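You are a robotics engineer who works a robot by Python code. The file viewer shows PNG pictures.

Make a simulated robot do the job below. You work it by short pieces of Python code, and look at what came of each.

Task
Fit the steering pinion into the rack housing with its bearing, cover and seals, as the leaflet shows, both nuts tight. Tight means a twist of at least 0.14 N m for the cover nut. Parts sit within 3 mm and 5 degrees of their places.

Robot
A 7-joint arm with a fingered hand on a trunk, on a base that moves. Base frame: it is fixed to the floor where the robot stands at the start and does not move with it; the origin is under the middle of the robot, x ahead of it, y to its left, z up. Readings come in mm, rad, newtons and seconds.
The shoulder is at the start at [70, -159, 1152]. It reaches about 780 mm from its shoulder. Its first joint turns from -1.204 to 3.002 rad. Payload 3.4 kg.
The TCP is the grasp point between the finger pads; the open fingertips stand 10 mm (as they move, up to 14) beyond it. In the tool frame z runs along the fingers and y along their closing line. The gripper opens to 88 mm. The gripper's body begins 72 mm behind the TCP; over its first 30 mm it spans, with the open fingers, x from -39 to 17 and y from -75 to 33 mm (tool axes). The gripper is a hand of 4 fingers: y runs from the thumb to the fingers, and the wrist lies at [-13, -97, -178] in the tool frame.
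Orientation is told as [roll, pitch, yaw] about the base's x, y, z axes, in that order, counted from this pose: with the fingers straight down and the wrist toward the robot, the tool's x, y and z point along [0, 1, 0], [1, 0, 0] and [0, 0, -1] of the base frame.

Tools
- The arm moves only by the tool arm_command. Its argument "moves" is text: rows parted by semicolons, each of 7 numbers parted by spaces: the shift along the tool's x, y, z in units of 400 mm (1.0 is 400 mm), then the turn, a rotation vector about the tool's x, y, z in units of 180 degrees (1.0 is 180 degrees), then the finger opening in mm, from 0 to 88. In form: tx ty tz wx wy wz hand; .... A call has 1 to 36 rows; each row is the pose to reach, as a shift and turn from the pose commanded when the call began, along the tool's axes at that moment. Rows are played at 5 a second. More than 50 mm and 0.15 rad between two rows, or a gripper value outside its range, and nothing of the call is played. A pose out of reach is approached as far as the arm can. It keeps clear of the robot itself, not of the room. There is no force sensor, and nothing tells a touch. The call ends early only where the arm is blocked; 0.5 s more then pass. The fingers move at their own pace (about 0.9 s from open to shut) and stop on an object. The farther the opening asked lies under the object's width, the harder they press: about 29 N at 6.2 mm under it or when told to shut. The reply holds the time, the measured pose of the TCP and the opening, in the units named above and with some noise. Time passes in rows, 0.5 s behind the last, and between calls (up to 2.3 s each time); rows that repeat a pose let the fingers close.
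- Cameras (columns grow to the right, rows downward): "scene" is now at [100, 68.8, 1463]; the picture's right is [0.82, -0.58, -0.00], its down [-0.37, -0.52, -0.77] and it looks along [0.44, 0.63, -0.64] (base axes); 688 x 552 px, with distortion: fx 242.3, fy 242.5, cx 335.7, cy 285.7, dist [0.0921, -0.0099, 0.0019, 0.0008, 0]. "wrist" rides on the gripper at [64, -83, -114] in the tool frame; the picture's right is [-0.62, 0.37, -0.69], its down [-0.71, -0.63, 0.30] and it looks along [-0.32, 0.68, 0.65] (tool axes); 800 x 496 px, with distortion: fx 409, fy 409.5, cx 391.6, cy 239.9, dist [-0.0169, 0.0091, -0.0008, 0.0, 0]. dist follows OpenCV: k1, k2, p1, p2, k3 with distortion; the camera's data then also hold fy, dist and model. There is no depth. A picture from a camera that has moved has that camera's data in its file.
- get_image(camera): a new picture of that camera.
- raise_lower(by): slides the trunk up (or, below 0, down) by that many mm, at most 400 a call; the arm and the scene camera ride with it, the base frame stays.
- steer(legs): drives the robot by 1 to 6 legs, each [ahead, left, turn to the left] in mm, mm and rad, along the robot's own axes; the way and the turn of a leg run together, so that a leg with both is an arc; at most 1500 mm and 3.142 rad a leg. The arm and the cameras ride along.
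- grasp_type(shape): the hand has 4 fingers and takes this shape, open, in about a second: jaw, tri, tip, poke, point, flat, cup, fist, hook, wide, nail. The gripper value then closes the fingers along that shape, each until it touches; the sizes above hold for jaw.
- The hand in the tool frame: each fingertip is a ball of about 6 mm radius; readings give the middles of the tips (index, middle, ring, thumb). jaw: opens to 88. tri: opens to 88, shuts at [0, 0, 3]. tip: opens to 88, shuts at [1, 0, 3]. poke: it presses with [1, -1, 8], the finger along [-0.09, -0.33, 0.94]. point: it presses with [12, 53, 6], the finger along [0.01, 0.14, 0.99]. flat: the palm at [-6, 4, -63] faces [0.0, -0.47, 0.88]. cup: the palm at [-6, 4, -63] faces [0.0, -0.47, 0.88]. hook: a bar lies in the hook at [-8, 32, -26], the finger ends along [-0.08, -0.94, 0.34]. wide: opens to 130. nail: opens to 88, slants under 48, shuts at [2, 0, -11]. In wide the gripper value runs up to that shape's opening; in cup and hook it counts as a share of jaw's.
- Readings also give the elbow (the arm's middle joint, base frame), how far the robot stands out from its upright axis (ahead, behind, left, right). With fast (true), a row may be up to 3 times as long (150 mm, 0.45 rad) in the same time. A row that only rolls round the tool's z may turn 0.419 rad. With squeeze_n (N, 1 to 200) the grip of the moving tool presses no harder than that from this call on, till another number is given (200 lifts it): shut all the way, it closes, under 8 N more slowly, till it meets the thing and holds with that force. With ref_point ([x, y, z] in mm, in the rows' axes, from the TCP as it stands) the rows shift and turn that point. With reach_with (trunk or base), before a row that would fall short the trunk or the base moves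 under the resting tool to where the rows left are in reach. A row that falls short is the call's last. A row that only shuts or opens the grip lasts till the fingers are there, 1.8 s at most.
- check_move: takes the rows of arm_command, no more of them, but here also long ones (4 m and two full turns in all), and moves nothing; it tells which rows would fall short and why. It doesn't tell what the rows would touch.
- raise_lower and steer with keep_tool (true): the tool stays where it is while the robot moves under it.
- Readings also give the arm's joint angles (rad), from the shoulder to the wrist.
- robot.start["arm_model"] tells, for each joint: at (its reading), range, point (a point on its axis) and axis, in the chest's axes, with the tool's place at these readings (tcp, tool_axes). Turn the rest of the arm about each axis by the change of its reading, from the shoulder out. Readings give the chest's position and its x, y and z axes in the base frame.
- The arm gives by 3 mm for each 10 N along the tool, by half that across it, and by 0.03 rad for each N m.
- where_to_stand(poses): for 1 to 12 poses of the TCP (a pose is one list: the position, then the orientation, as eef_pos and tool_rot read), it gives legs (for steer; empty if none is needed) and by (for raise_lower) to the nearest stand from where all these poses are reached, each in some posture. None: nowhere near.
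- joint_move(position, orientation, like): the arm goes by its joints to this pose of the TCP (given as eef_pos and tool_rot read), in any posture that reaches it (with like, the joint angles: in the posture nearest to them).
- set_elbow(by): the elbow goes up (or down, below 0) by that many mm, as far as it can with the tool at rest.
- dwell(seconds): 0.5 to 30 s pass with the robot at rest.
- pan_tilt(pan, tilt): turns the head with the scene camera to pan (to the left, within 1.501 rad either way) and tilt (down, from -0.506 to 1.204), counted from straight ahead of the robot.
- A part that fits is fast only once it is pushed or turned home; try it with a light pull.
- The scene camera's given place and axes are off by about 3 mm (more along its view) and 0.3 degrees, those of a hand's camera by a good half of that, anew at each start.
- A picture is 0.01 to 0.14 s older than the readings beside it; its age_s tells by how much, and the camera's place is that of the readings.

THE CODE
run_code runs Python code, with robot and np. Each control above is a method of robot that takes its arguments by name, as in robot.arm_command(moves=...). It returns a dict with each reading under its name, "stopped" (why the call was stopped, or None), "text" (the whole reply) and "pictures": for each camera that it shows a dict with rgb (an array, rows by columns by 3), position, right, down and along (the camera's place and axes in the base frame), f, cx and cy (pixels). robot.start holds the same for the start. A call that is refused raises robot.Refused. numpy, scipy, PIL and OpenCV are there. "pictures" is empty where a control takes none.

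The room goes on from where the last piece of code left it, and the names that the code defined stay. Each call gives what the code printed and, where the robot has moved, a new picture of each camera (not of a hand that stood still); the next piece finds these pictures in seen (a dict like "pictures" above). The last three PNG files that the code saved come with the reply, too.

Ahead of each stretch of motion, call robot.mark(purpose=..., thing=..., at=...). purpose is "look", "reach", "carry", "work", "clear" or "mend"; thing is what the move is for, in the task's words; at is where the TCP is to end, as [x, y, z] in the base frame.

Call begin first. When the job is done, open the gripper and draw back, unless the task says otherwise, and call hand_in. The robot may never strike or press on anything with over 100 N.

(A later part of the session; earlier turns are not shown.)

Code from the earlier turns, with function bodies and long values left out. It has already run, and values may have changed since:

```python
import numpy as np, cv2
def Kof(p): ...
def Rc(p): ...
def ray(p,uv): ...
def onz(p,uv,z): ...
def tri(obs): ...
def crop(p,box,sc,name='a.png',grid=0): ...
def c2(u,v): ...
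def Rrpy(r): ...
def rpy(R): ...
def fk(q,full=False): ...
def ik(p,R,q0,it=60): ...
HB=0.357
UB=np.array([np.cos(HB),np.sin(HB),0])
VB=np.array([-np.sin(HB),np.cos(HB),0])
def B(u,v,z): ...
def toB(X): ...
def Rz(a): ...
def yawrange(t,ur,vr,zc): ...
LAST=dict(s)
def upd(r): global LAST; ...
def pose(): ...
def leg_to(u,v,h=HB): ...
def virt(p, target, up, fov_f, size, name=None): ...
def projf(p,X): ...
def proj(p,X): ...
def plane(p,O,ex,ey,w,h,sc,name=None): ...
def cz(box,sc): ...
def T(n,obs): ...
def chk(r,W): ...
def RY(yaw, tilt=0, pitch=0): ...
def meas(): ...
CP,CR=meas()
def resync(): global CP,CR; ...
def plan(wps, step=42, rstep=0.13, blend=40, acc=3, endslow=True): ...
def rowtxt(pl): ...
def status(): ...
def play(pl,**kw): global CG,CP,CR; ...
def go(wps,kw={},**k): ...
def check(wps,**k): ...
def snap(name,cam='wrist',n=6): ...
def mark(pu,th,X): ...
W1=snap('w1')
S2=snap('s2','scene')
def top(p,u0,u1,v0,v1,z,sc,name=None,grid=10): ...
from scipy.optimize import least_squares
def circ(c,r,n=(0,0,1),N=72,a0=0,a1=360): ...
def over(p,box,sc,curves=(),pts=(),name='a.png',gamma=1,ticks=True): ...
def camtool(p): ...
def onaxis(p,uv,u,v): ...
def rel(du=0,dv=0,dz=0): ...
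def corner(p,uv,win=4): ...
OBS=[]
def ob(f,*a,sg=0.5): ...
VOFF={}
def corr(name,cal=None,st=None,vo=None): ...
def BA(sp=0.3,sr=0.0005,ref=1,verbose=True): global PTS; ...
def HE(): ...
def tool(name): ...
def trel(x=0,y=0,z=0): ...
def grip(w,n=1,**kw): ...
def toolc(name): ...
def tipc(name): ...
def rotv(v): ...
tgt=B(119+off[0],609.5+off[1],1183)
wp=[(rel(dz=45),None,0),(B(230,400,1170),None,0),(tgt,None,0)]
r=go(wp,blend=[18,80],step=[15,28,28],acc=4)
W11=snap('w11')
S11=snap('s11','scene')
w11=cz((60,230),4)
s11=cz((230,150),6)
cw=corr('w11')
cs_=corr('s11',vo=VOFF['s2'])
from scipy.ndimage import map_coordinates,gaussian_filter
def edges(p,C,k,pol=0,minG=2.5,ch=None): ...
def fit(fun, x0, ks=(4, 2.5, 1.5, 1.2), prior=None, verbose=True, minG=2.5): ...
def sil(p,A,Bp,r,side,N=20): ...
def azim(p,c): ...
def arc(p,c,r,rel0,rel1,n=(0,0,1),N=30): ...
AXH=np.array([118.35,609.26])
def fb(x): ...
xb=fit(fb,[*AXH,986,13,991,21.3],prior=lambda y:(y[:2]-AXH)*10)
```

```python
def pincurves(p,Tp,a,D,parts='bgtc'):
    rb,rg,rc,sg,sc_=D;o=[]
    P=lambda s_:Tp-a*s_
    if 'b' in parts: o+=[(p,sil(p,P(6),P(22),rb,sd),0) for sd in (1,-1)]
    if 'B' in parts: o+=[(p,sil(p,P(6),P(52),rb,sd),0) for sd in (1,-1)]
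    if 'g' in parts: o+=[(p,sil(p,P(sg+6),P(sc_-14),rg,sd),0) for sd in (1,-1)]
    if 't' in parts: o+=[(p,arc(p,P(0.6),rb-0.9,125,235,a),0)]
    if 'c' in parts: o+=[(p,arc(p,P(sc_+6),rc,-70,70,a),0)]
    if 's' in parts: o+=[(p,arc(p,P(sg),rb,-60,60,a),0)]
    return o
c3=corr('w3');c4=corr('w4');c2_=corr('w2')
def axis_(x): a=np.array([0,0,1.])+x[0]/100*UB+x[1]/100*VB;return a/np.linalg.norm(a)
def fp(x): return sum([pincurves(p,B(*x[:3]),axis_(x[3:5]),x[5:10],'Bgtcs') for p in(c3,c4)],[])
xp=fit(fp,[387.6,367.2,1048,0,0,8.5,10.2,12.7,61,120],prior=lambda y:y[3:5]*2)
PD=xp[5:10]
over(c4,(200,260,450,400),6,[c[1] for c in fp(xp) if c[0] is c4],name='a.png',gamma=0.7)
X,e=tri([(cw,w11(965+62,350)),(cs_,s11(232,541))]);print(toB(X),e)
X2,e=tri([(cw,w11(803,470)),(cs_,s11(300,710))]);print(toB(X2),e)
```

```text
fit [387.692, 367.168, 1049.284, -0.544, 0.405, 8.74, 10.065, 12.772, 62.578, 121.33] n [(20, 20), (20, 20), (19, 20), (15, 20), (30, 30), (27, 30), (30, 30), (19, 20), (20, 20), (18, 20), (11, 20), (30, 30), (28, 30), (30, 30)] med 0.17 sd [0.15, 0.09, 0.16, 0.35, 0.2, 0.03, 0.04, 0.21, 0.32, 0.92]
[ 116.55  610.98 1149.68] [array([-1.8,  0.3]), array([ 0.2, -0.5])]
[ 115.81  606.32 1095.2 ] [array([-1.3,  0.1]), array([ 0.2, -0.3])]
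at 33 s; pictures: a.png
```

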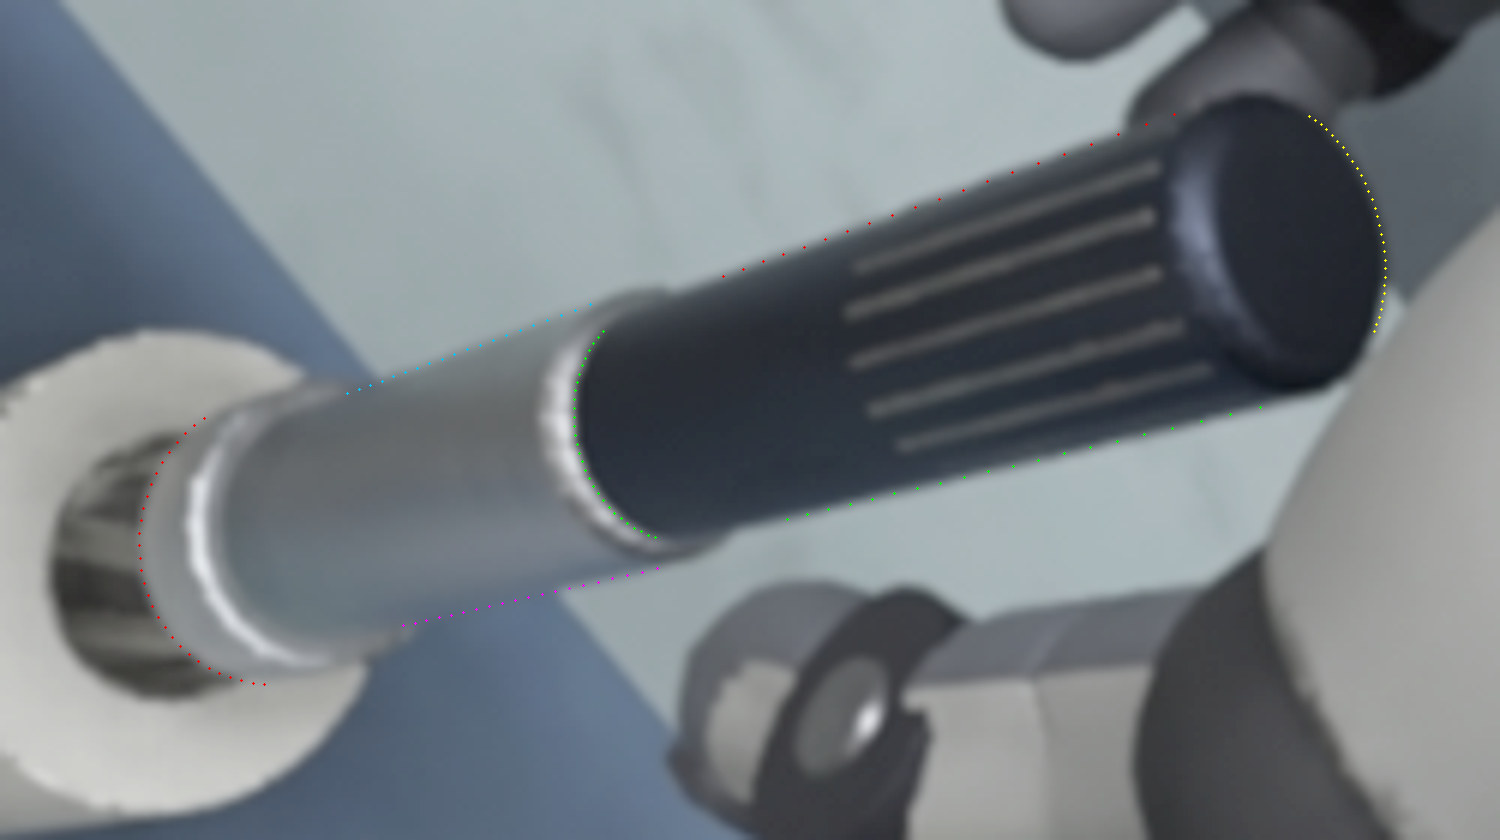

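```python
HX=dict(u=118.35,v=609.0,zr=983.2,zf=988.5)
def shifted(p,d):
    q=dict(p);q['position']=np.array(p['position'])+Rc(p)@np.array([d[0],d[1],0]);return q
edges(cs_,circ(B(118,609,983),13),1)
def fs(x): q=shifted(cs_,x);return [(q,circ(B(HX['u'],HX['v'],HX['zr']),12.93),0),(q,circ(B(HX['u'],HX['v'],HX['zf']),21.44),0)]
d=fit(fs,[0,0],ks=(1.5,1,1));csb=shifted(cs_,d)
def fp(x): return pincurves(cw,B(*x[:3]),axis_(x[3:5]),PD,'bgtcs')+pincurves(csb,B(*x[:3]),axis_(x[3:5]),PD,'gcs')
xq=fit(fp,[117.3,616.3,1212,1.3,8.5],ks=(5,3,2,1.2))
Tp=B(*xq[:3]);a=axis_(xq[3:5]);print('tip',toB(Tp-a*187))
over(cw,(190,230,450,400),5,[c[1] for c in fp(xq) if c[0] is cw]+[circ(Tp-a*187,6,a)],name='a.png',gamma=0.7)
over(csb,(240,200,330,330),9,[c[1] for c in fp(xq) if c[0] is csb]+[c[1] for c in fs(d)]+[circ(Tp-a*187,6,a)],name='b.png',gamma=0.7)
```

```text
fit [1.637, 0.072] n [(72, 72), (55, 72)] med 0.13 sd [0.12, 0.12]
fit [117.135, 616.084, 1213.641, -0.777, 8.907] n [(20, 20), (0, 20), (18, 20), (17, 20), (24, 30), (26, 30), (30, 30), (19, 20), (17, 20), (27, 30), (30, 30)] med 0.2 sd [0.19, 0.07, 0.14, 0.14, 0.07]
tip [ 118.58  599.49 1027.38]
at 33 s; pictures: a.png, b.png
```

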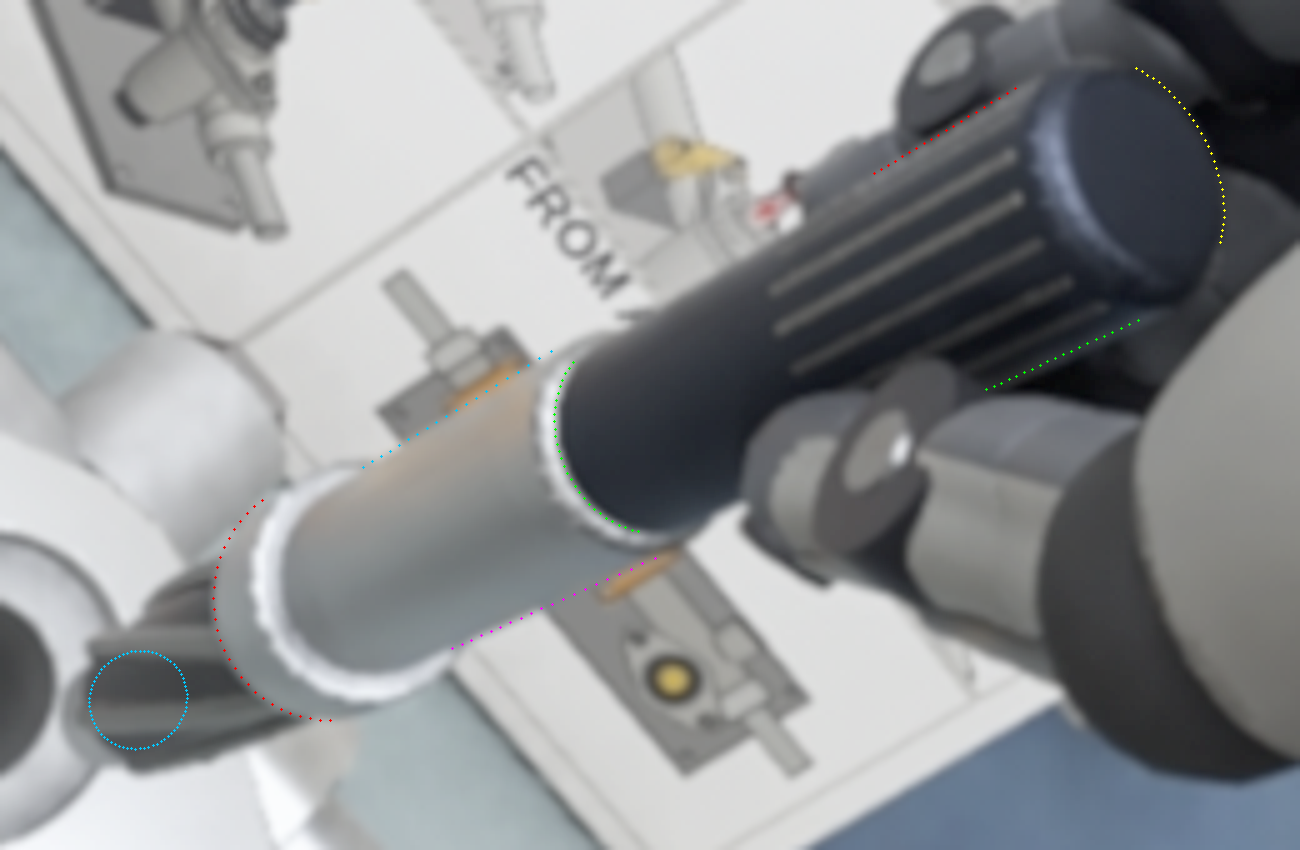

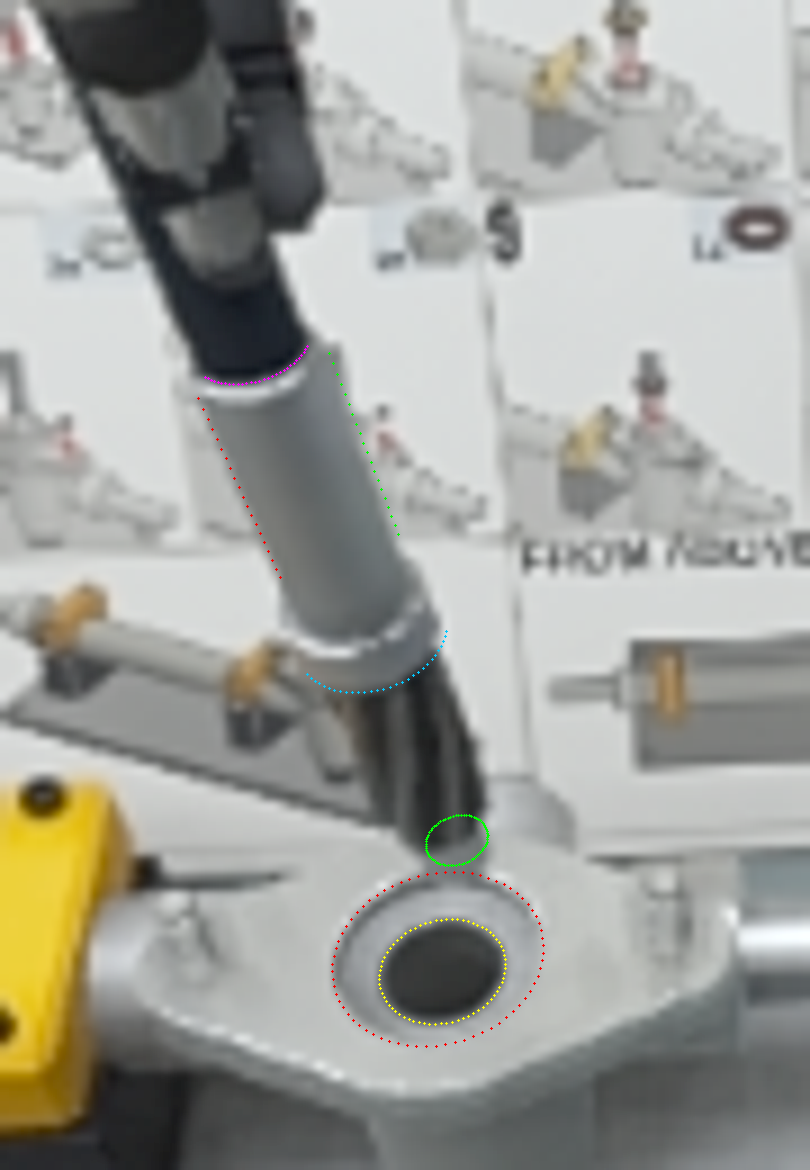

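```python
Q=rotv(np.cross(a,[0,0,1]))
def carry_to(Tp,Q,Tn): return Tn+Q@(CP-Tp),Q@CR
p1,R1=carry_to(Tp,Q,B(HX['u'],HX['v'],1198));p2=p1+[0,0,-28]
mark('carry','steering pinion',p2)
r=go([(p1,R1,0),(p2,R1,0)],step=12,rstep=0.035,blend=8,acc=2);print(r['fingertips'])
W12=snap('w12');S12=snap('s12','scene')
over(W12,(100,230,450,440),4.5,[],name='a.png',gamma=0.8)
over(S12,(240,200,330,350),8,[],name='b.png',gamma=0.8)
```

```text
t 34.3 tcp [ 115.22  600.5  1139.6 ] meas-cmd [-2.35 -0.12  1.1 ] rot [0.0018, -0.0014, 0.0004] w 0.0 q [2.646, 0.483, 1.349, 1.936, 1.932, 1.257, -1.808] chest z 1061.8
[[8.7, 16.1, 5.2], [-7.6, -4.7, -1.8], [-20.6, -3.3, -55.2], [-0.4, -4.8, 1.2]]
at 34 s; pictures: scene, wrist, a.png, b.png
```

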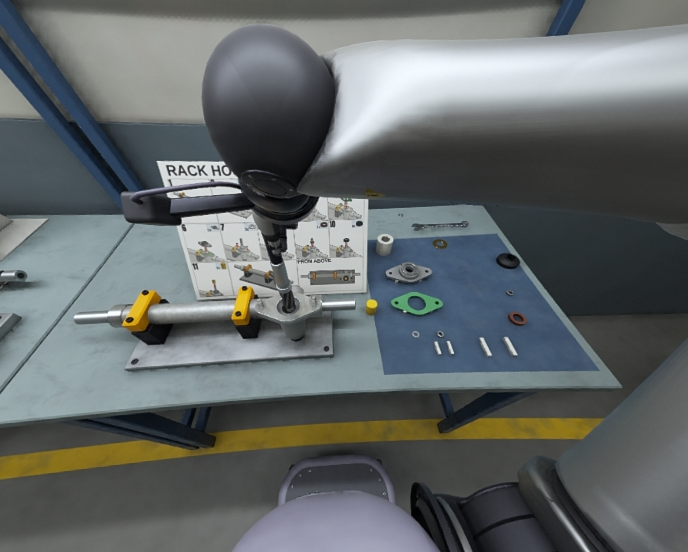

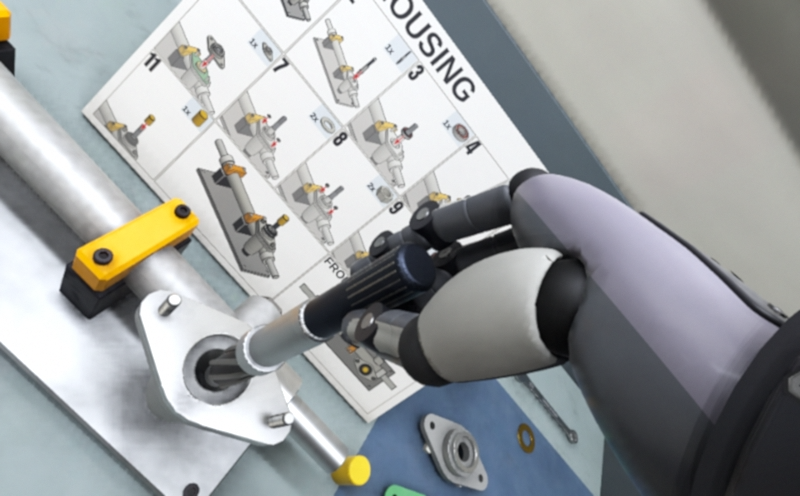

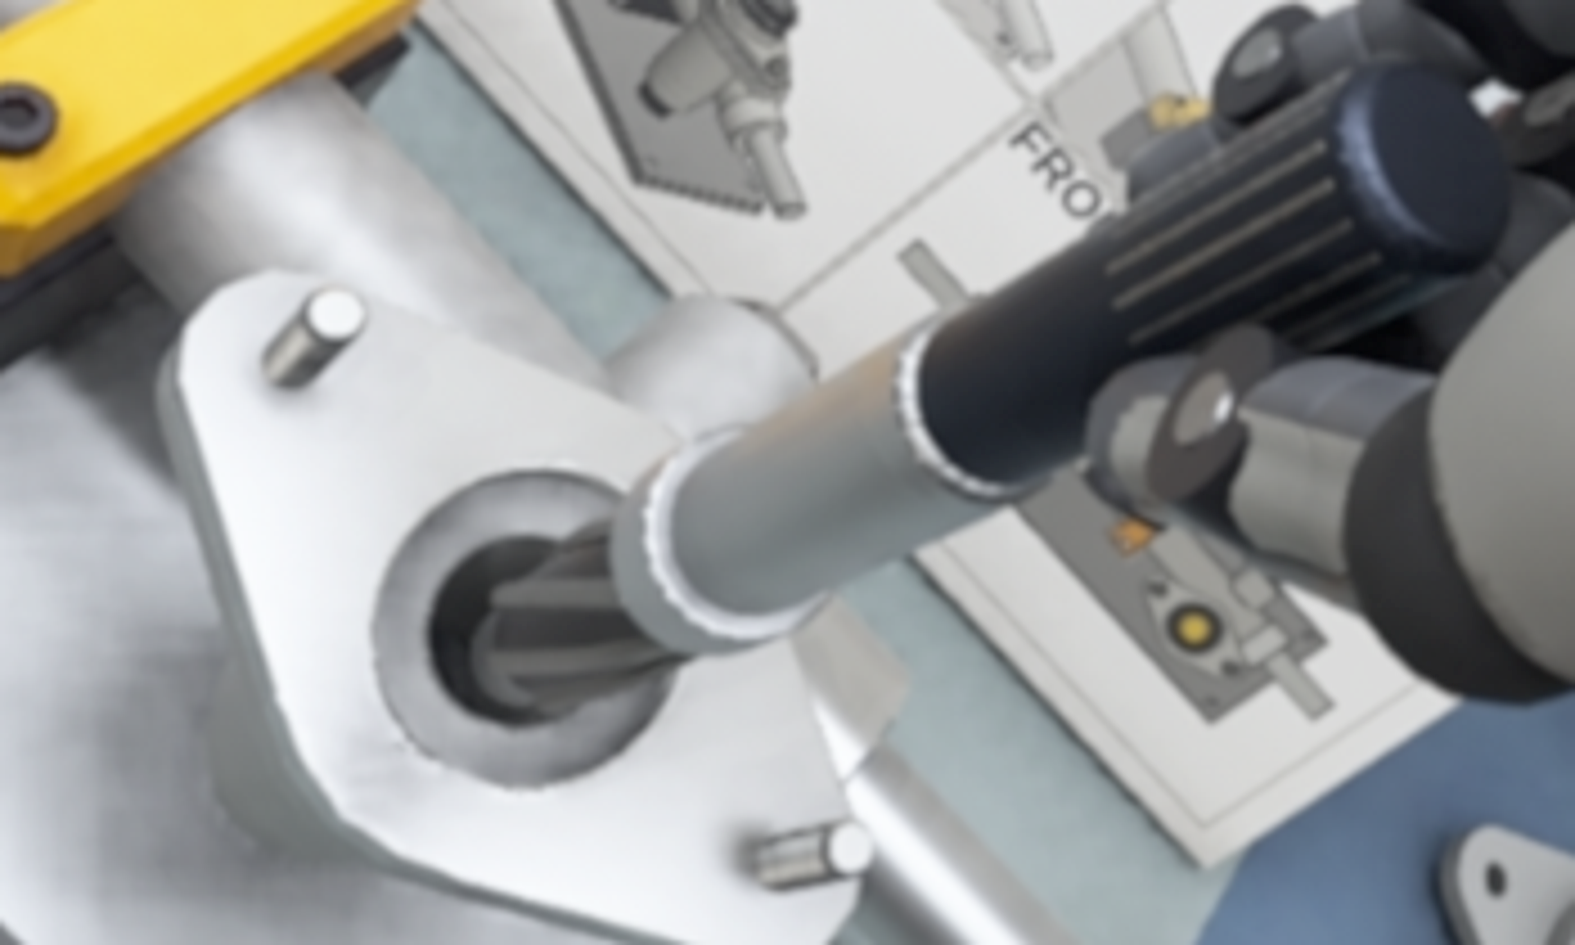

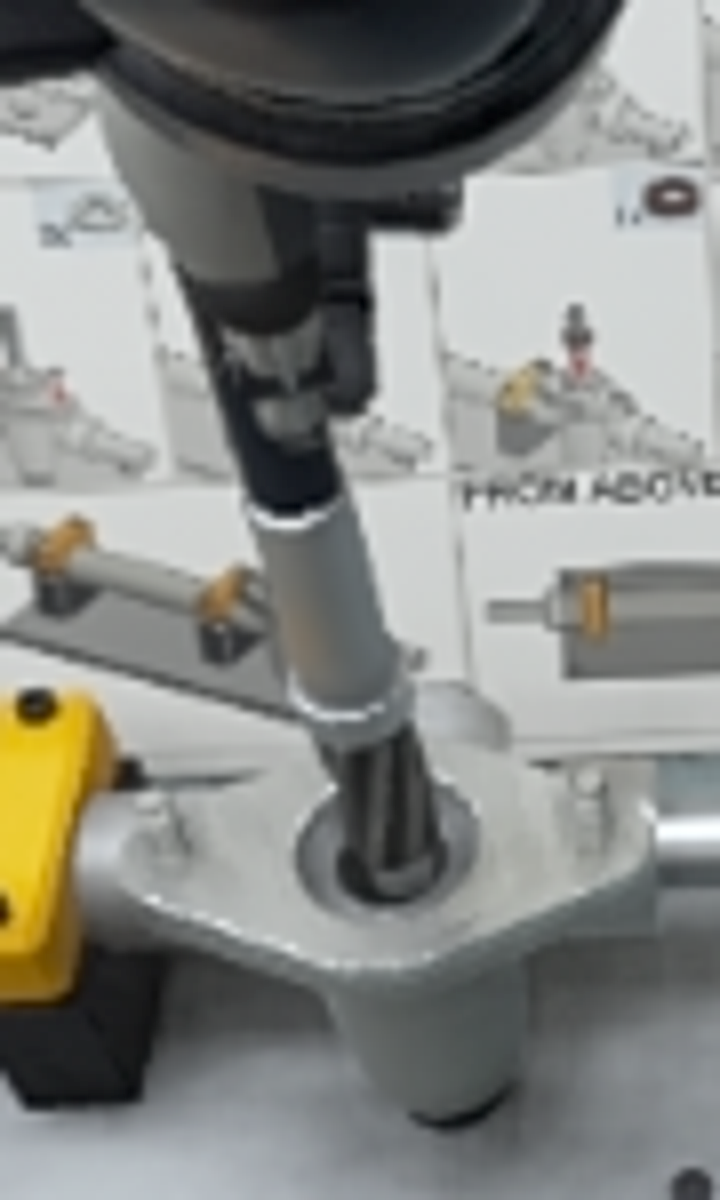

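```python
w12=cz((100,230),4.5)
ob('studL','w12',w12(334,315),sg=0.4);ob('studR','w12',w12(851,851),sg=0.4)
ob('clampF','w12',w12(16,118),sg=0.7);ob('clampB','w12',(182,211.5),sg=0.8)
ob('coverL','w12',w12(1495,880));ob('coverR','w12',(479,476),sg=0.7);ob('leafbr','w12',corner(W12,w12(1209,870)),sg=0.7);ob('shim','w12',(526,437.5),sg=0.7);ob('captop','w12',(357,470),sg=0.9)
BA(sp=0.7,sr=0.001)
def locate(name,extra=None):
    # corrected camera, shifted so that the bore rims sit at HX
    return corr(name)
cw=corr('w12');cs_=corr('s12',vo=VOFF['s2'])
def fh(x): return [(cw,arc(cw,B(x[0],x[1],HX['zr']),12.93,-100,100),0),(cw,arc(cw,B(x[0],x[1],HX['zf']),21.44,-130,130),0)]
xh=fit(fh,[HX['u'],HX['v']],ks=(2,1.2,1))
def fs(x): q=shifted(cs_,x);return [(q,arc(q,B(*xh,HX['zr']),12.93,-80,80),0),(q,arc(q,B(*xh,HX['zf']),21.44,-130,130),0)]
d=fit(fs,[1.5,0],ks=(1.5,1,1));csb=shifted(cs_,d)
xq=fit(fp,[117.8,609,1171,0,1],ks=(5,3,2,1.2))
Tp=B(*xq[:3]);a=axis_(xq[3:5]);print('gear bottom',toB(Tp-a*175))
over(cw,(170,230,450,410),5,[c[1] for c in fp(xq) if c[0] is cw]+[circ(Tp-a*175,11,a),circ(Tp-a*195,7,a)],name='a.png',gamma=0.7)
```

```text
cost 29.642255136703252 278
{'w': [-1.063, 0.0067, 0.7918, -0.0002, -0.0008, 0.0001], 's': [1.2034, -4.9318, -3.9105, 0.002, -0.0012, 0.0049]} [1.2076, 0.9968, 1.4564, 0.0015, 0.0016, 0.0015] {0: [-0.4202, -0.7332, -0.0013]}
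benchbr [592.16  -1.11 860.95] | bore [115.54 610.33 991.71] | captop [178.09 434.77 891.51] | clampB [187.59 709.28 960.97] | clampF [124.59 709.21 963.66] | coverL [284.55 368.05 876.1 ] | coverR [284.14 272.91 876.93] | gasketL [192.55 370.06 870.09] | leafbr [230.46 438.17 869.7 ] | leaftr [ 385.32  437.75 1123.77] | matbl [436.88 427.25 861.3 ] | matbr [434.63  17.43 861.38] | matfl [ 27.4  430.12 861.24] | matfr [ 25.38  20.33 861.17] | nut2 [212.06  90.34 865.71] | pintop [ 387.68  367.33 1047.7 ] | platescrew [ 81.55 544.43 875.08] | seal [140.32 111.88 867.71] | shim [402.08 195.26 862.19] | standcorner [424.54 436.77 862.65] | studL [ 118.74  657.49 1010.55] | studR [ 117.89  560.93 1011.51] | washer2 [552.13 281.07 861.58] | 
[('bore', 's2', [-0.5, 1.1]), ('leafbr', 'w11', [-1.1, 0.1]), ('coverR', 'w12', [0.6, 1.6]), ('captop', 'w12', [1.4, -0.1])]
fit [118.378, 609.353] n [(27, 30), (29, 30)] med 0.24 sd [0.06, 0.07]
fit [1.006, -0.27] n [(30, 30), (25, 30)] med 0.13 sd [0.18, 0.19]
fit [118.977, 608.807, 1170.168, 0.039, 1.421] n [(20, 20), (0, 20), (17, 20), (19, 20), (7, 30), (28, 30), (30, 30), (14, 20), (20, 20), (26, 30), (28, 30)] med 0.25 sd [0.25, 0.07, 0.27, 0.16, 0.07]
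gear bottom [118.91 606.32 995.19]
at 34 s; pictures: a.png
```

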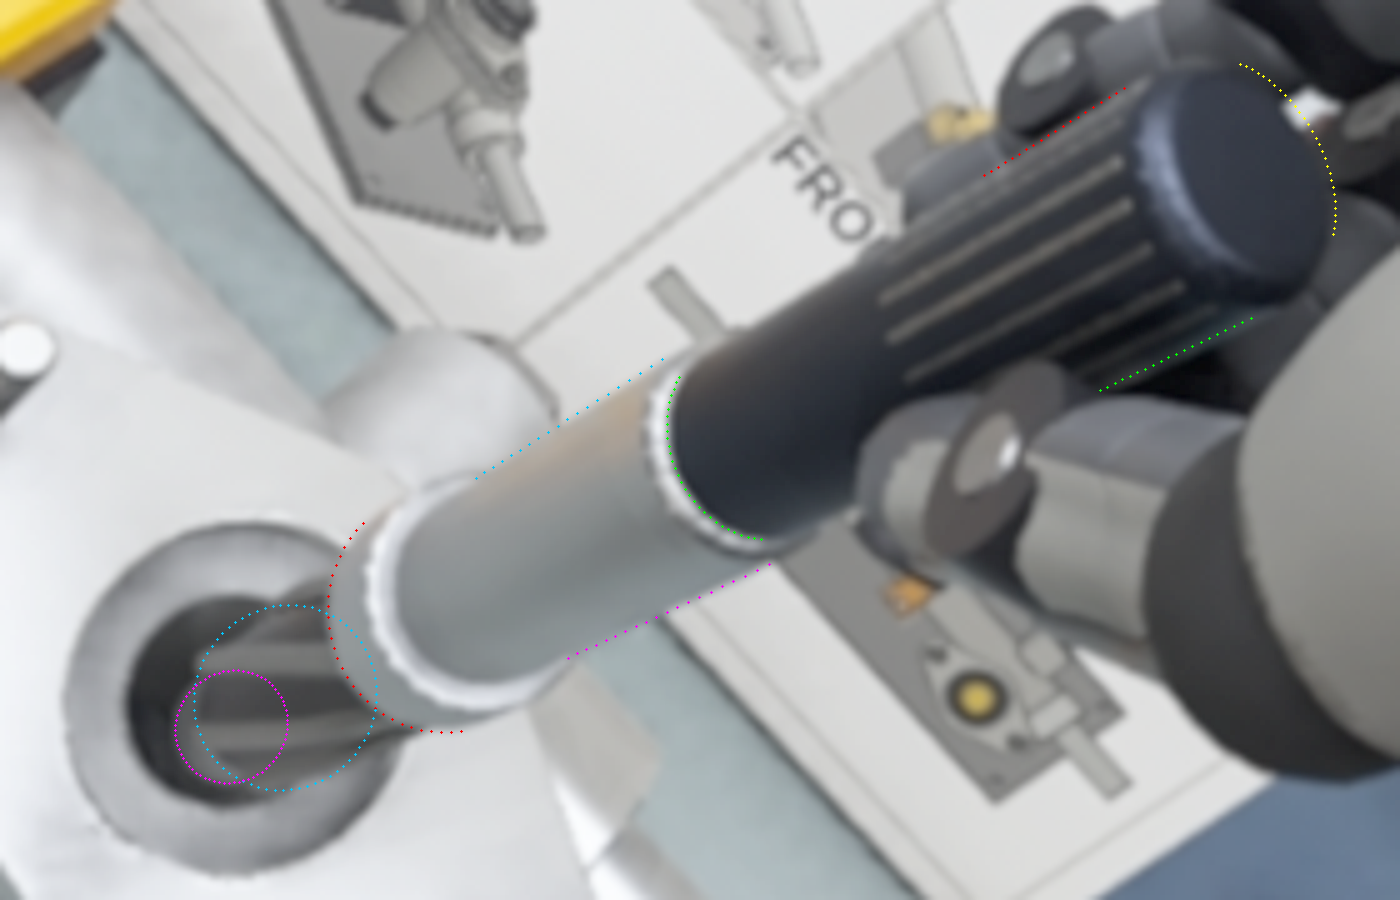

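```python
a2=axis_([xq[3],xq[4]+0.3]);Q=rotv(np.cross(a2,[0,0,1]))
p1,R1=carry_to(Tp,Q,B(xh[0],xh[1],1167));p2=p1+[0,0,-61]
mark('carry','steering pinion',p2)
r=play([(p1,R1,0)]+[(p1+[0,0,-z],R1,0) for z in (3,7,12,18,25,32,39,45,50,54,58,61)]);print(r['fingertips'])
W13=snap('w13');S13=snap('s13','scene')
over(W13,(100,230,450,440),4.5,[],name='a.png',gamma=0.8)
over(S13,(240,200,330,350),8,[],name='b.png',gamma=0.8)
```

```text
t 37.3 tcp [ 116.18  601.63 1072.9 ] meas-cmd [-0.8  -0.07 -1.29] rot [0.0028, -0.0012, 0.0019] w 0.0 q [2.597, 0.497, 1.269, 2.119, 1.785, 1.122, -1.634] chest z 1061.8
[[8.7, 16.1, 5.2], [-7.6, -4.7, -1.8], [-20.6, -3.3, -55.2], [-0.4, -4.8, 1.2]]
at 37 s; pictures: scene, wrist, a.png, b.png
```

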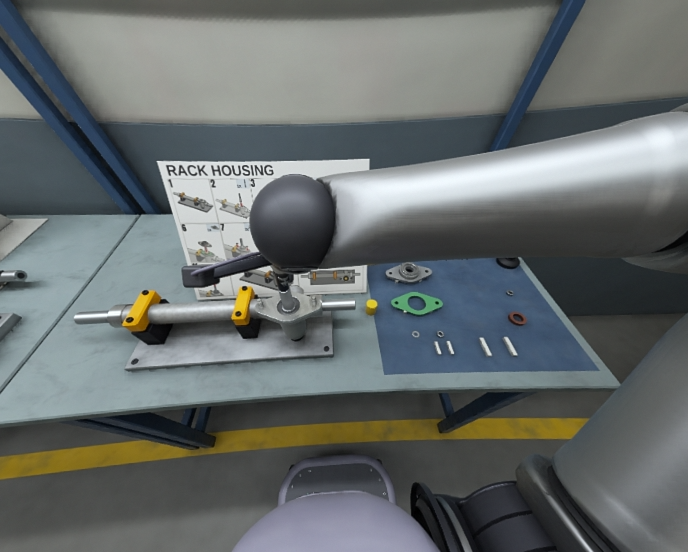

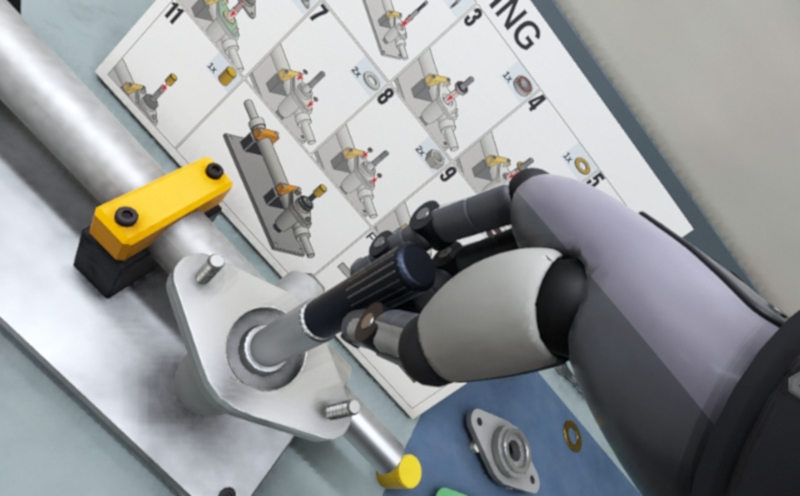

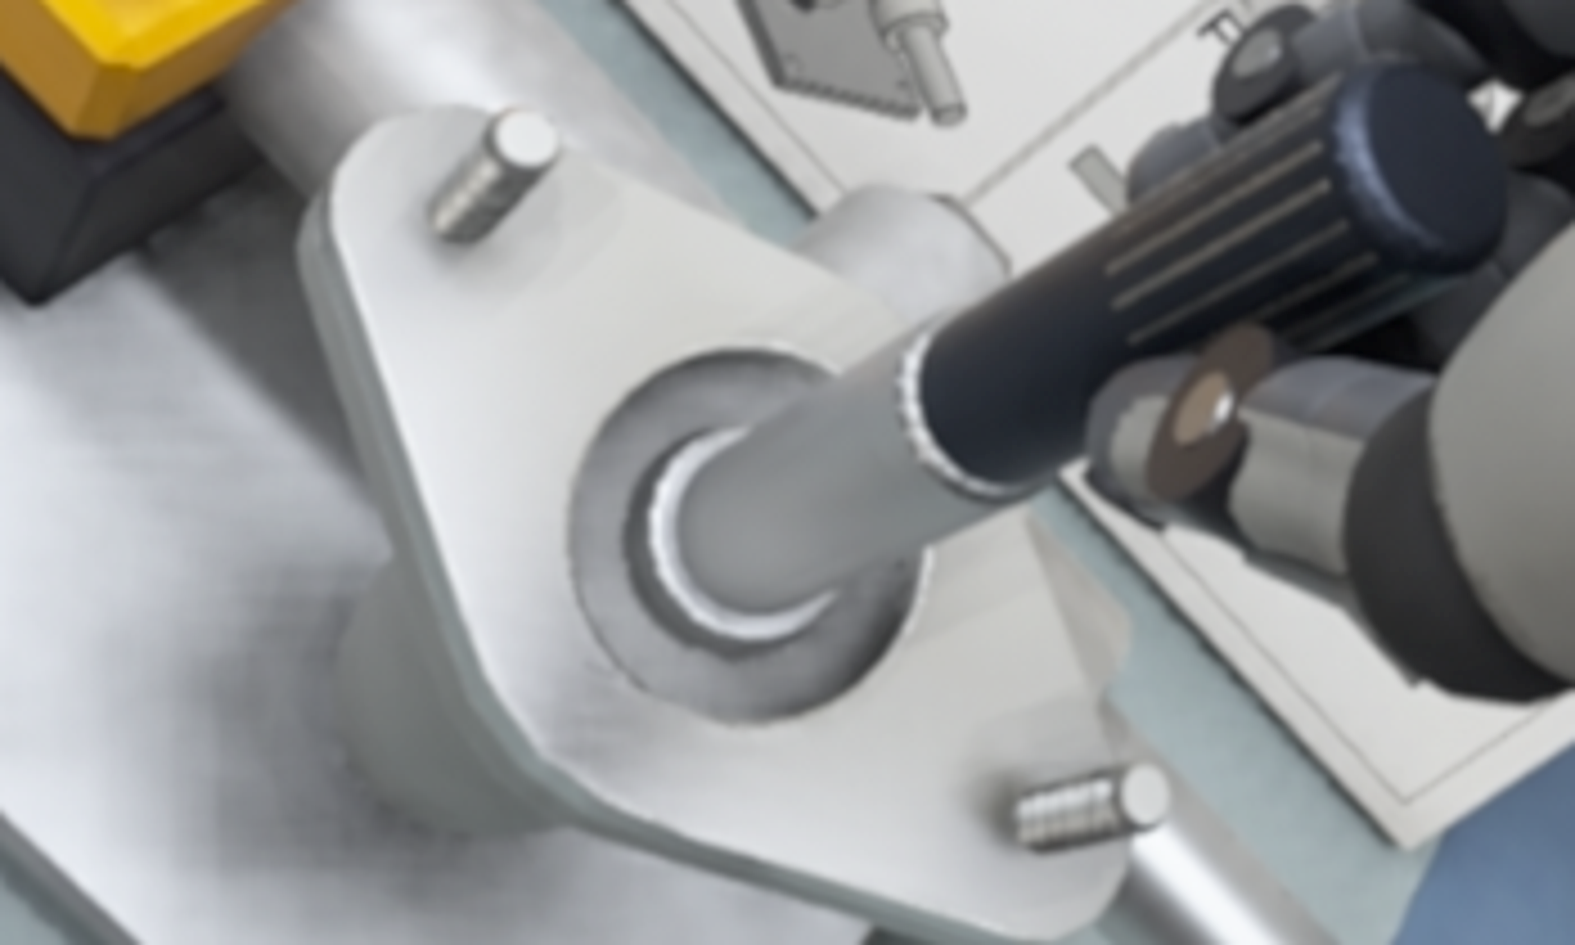

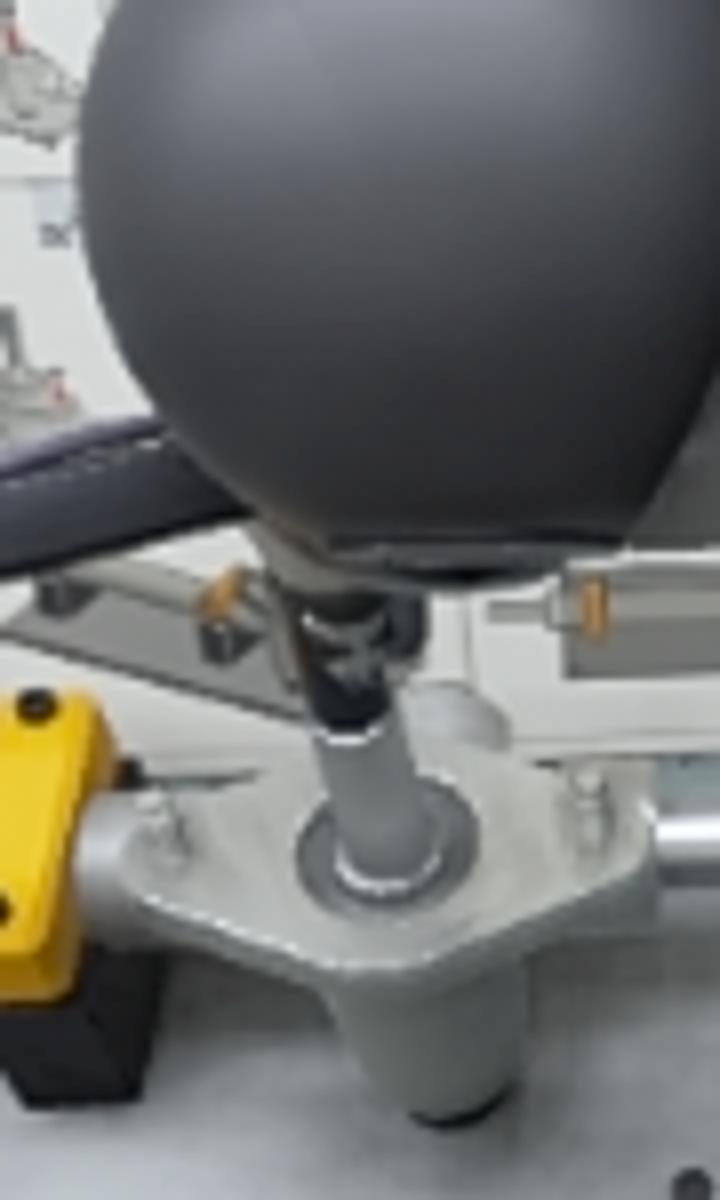

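```python
mark('work','steering pinion',rel(dz=-10))
r=play([(rel(dz=-z),CR,0) for z in (2.5,5,7.5,10)]);print(r['fingertips'])
W14=snap('w14')
over(W14,(100,230,450,440),4.5,[],name='a.png',gamma=0.8)
```

```text
t 38.4 tcp [ 114.07  602.85 1068.4 ] meas-cmd [-2.91  1.14  4.21] rot [0.0056, -0.0043, 0.002] w 0.0 q [2.592, 0.496, 1.258, 2.136, 1.761, 1.107, -1.609] chest z 1061.7
[[8.7, 16.1, 5.2], [-7.6, -4.7, -1.8], [-20.6, -3.3, -55.2], [-0.4, -4.8, 1.2]]
at 38 s; pictures: scene, wrist, a.png
```

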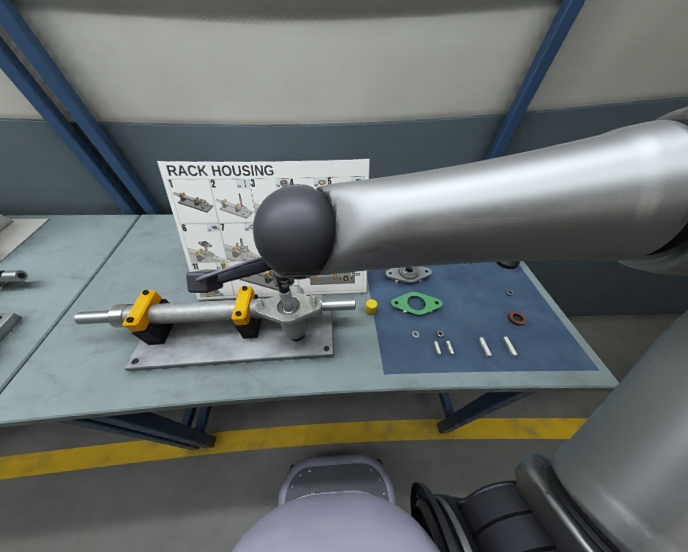

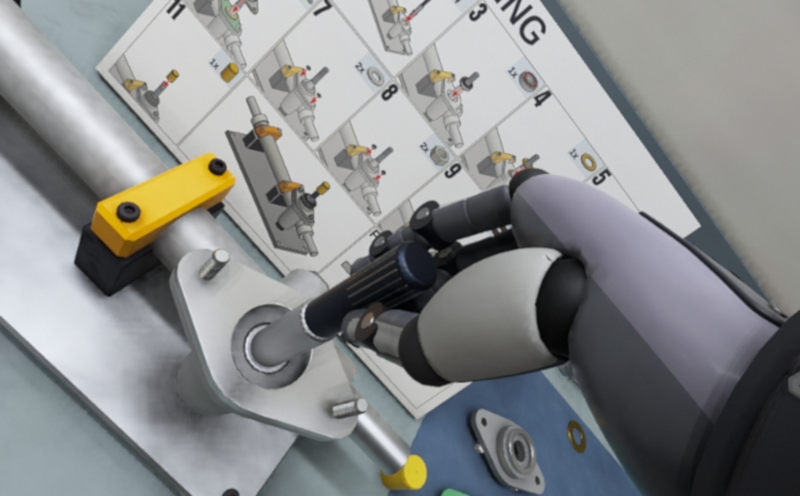

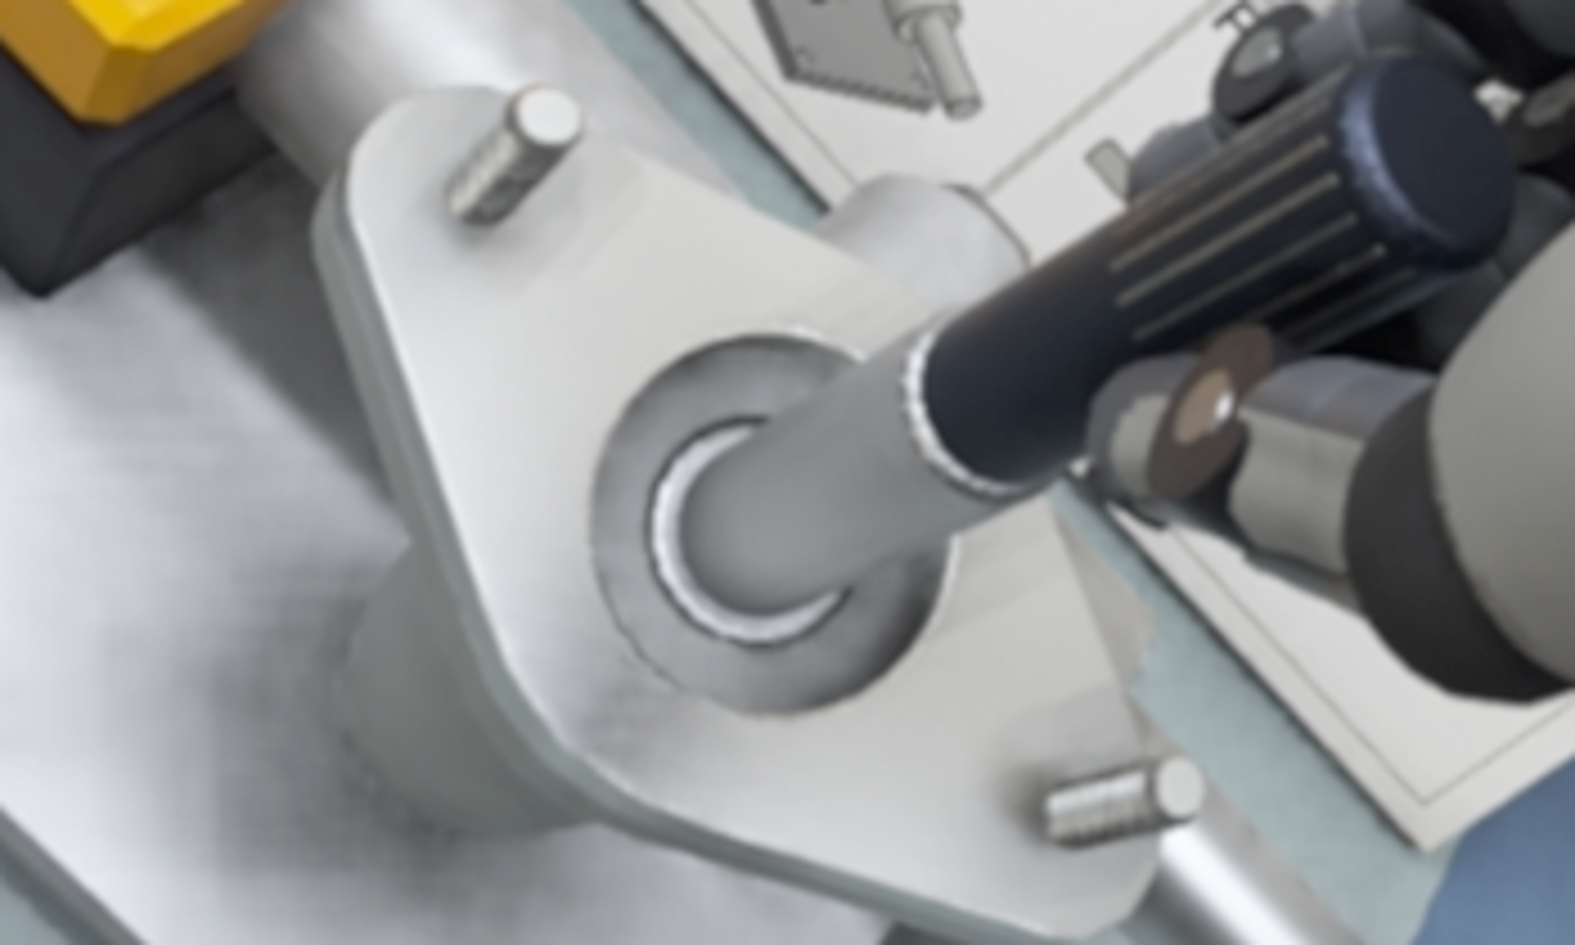

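```python
w13=cz((100,230),4.5)
ob('studL','w13',w13(526,140),'w14',w13(548,118),sg=0.4);ob('studR','w13',w13(1144,795),'w14',w13(1181,789),sg=0.4)
ob('clampF','w13',(125.5,216),'w14',(128,212),sg=0.7);ob('clampB','w13',(214,171),'w14',(217,166.5),sg=0.8)
ob('leafbr','w13',corner(W13,w13(1400,848)),'w14',corner(W14,w13(1421,851)),sg=0.7);ob('shim','w13',(572.5,436.5),'w14',(576.5,436.5),sg=0.7)
ob('leaftr','w13',corner(W13,(693,230)),'w14',corner(W14,(701,227)),sg=0.7)
ob('leafbl','w11',corner(W11,(60,107)),'w12',corner(W12,(82,110)),'w13',corner(W13,(95,71)),'w14',corner(W14,(95,67)),sg=0.7)
OBS=[o for o in OBS if o[0]!='bore' and not (o[0] in('coverR','captop') and o[1]=='w12')]
BA(sp=0.7,sr=0.001)
HEt,HER=HE()
# hand mask in the wrist picture
hm=np.zeros((496,800),np.uint8);cv2.fillPoly(hm,[np.array([(360,250),(440,180),(540,160),(800,300),(800,496),(600,496),(570,380),(430,440),(300,400),(305,360),(400,330)])],1)
W_=dict(f=409,fy=409.5,cx=391.6,cy=239.9,dist=W1['dist'])
G=np.array([(u,v,866) for u in(450,500,550,585) for v in np.arange(480,980,60)],float)
def visible(P,R):
    c=P+R@HEt;Rm=R@HER;Y=(G-c)@Rm
    ok=Y[:,2]>20;x=391.6+409*Y[:,0]/Y[:,2];y=240+409*Y[:,1]/Y[:,2];ok&=(x>8)&(x<792)&(y>8)&(y<488)
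    ok&=hm[np.clip(y,0,495).astype(int),np.clip(x,0,799).astype(int)]==0
    n=np.array([254,0,-155.]);p0=np.array([230,0,870.]);t=((p0-c)@n)/((G-c)@n);H=c+t[:,None]*(G-c)
    ok&=~((t>0)&(t<1)&(H[:,2]<1126)&(H[:,1]>436)&(H[:,1]<860))
    return ok.mean()
q0=np.array(LAST['joint angles']);best=[]
for ur,vr,zc in[(-170,620,1200),(-170,700,1200)]:
  res=[]
  for u in(380,420,460):
   for v in(600,680,760):
    for z in(1200,1260):
     for yw in(-20,0,20):
      for tl in(0,20,-20):
       for pt in(0,15,-15):
        R=Rz(-HB)@RY(yw,tl,pt);P=np.array([u,v,z],float);vis=visible(P,R)
        if vis>0.8:
            q,e=ik(P-[ur,vr,zc],R,[2.3,.5,1.2,1.1,1.8,1.2,-2.3],25)
            if e<2e-3: res.append((round(vis,2),u,v,z,yw,tl,pt,q.round(2).tolist()))
  res.sort(reverse=True);print(ur,vr,len(res));[print(a) for a in res[:8]]
```

```text
cost 32.77709879468422 316
{'w': [-0.8368, 0.2057, 0.8321, -0.0006, -0.001, 0.0005], 's': [1.6874, -5.7025, -4.7768, 0.0016, -0.0017, 0.0064]} [1.1502, 0.9954, 1.4374, 0.0015, 0.0016, 0.0014] {0: [-0.4232, -1.0226, -0.0012]}
benchbr [592.06  -1.64 860.83] | captop [177.84 434.71 893.31] | clampB [186.96 709.   962.67] | clampF [124.46 709.09 964.03] | coverL [284.48 367.89 876.16] | coverR [283.83 272.23 877.04] | gasketL [192.55 369.85 870.15] | leafbl [235.05 856.66 865.74] | leafbr [231.75 437.74 866.41] | leaftr [ 381.76  436.78 1126.79] | matbl [436.93 426.97 861.27] | matbr [434.27  16.92 861.35] | matfl [ 27.44 430.04 861.23] | matfr [ 24.98  19.92 861.15] | nut2 [211.71  89.91 865.76] | pintop [ 387.85  366.95 1047.63] | platescrew [ 81.55 544.46 875.58] | seal [139.98 111.48 867.77] | shim [401.82 194.84 862.24] | standcorner [424.72 436.52 862.33] | studL [ 118.48  657.4  1011.97] | studR [ 117.73  561.29 1012.5 ] | washer2 [552.18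 280.63 861.54] | 
[('leafbr', 'w11', [-2.0, -0.5])]
-170 620 25
(np.float64(0.94), 380, 680, 1260, 0, 0, 15, [2.24, 0.03, 1.26, 0.86, 1.98, 1.54, -2.36])
(np.float64(0.89), 460, 600, 1260, 20, 20, 0, [2.05, 0.37, 1.43, 0.87, 2.08, 1.19, -2.86])
(np.float64(0.89), 420, 600, 1260, 20, 0, 15, [2.15, 0.16, 1.33, 0.72, 1.98, 1.53, -2.93])
(np.float64(0.86), 460, 680, 1260, 20, 0, 0, [2.12, 0.03, 1.33, 0.69, 1.89, 1.24, -2.81])
(np.float64(0.86), 460, 680, 1200, 20, 0, 0, [2.08, 0.13, 1.26, 0.95, 1.83, 1.1, -2.67])
(np.float64(0.86), 460, 600, 1260, 0, 20, 15, [2.06, 0.13, 1.34, 0.47, 2.11, 1.45, -2.7])
(np.float64(0.86), 460, 600, 1200, 20, 0, 0, [2.1, 0.37, 1.25, 1.12, 1.83, 1.08, -2.74])
(np.float64(0.86), 420, 680, 1200, 20, 0, 15, [2.07, 0.02, 1.29, 0.76, 1.97, 1.4, -2.77])
-170 700 34
(np.float64(0.94), 420, 680, 1260, 20, 0, 15, [2.15, 0.16, 1.33, 0.72, 1.98, 1.53, -2.93])
(np.float64(0.94), 380, 680, 1260, 0, 0, 15, [2.29, 0.28, 1.23, 1.09, 1.96, 1.51, -2.4])
(np.float64(0.92), 420, 680, 1260, 0, 0, 15, [2.2, 0.14, 1.22, 0.76, 1.96, 1.54, -2.57])
(np.float64(0.89), 460, 600, 1260, 20, 20, 0, [2.04, 0.52, 1.46, 0.86, 2.09, 1.26, -3.0])
(np.float64(0.89), 420, 600, 1260, 20, 0, 15, [2.14, 0.37, 1.39, 0.85, 1.9, 1.56, -3.0])
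(np.float64(0.86), 460, 680, 1260, 20, 0, 0, [2.15, 0.28, 1.31, 0.92, 1.89, 1.22, -2.85])
(np.float64(0.86), 460, 680, 1200, 20, 0, 0, [2.1, 0.37, 1.25, 1.12, 1.83, 1.08, -2.74])
(np.float64(0.86), 460, 600, 1260, 0, 20, 15, [2.07, 0.3, 1.34, 0.53, 2.11, 1.48, -2.81])
at 38 s; pictures: none, as the robot has not moved
```

```python
mark('clear','steering pinion',rel(dz=62))
r=play([(rel(dz=3),CR,14),(rel(dz=5),CR,30),(rel(dz=7),CR,42)]+[(rel(dz=z),CR,44) for z in(15,30,48,62)])
W15=snap('w15')
def body(fn):
    # run a base/trunk move and carry the commanded pose along
    global CP,CR
    x0,y0,h0=pose();z0=LAST['trunk travel left (down, up)'][0];r=upd(fn());x1,y1,h1=pose();z1=LAST['trunk travel left (down, up)'][0]
    Q=Rz(h1-h0);CP=np.array([x1,y1,0])+Q@(CP-[x0,y0,0])+[0,0,z0-z1];CR=Q@CR;status();print('base',toB([x1,y1,0]),h1);return r
over(W15,(60,200,450,440),4,[],name='a.png',gamma=0.8)
```

```text
t 40.6 tcp [ 115.05  602.91 1125.8 ] meas-cmd [-1.93  1.2  -0.39] rot [0.005, -0.0012, 0.001] w 44.2 q [2.63, 0.496, 1.339, 1.981, 1.901, 1.22, -1.765] chest z 1061.5
at 41 s; pictures: scene, wrist, a.png
```

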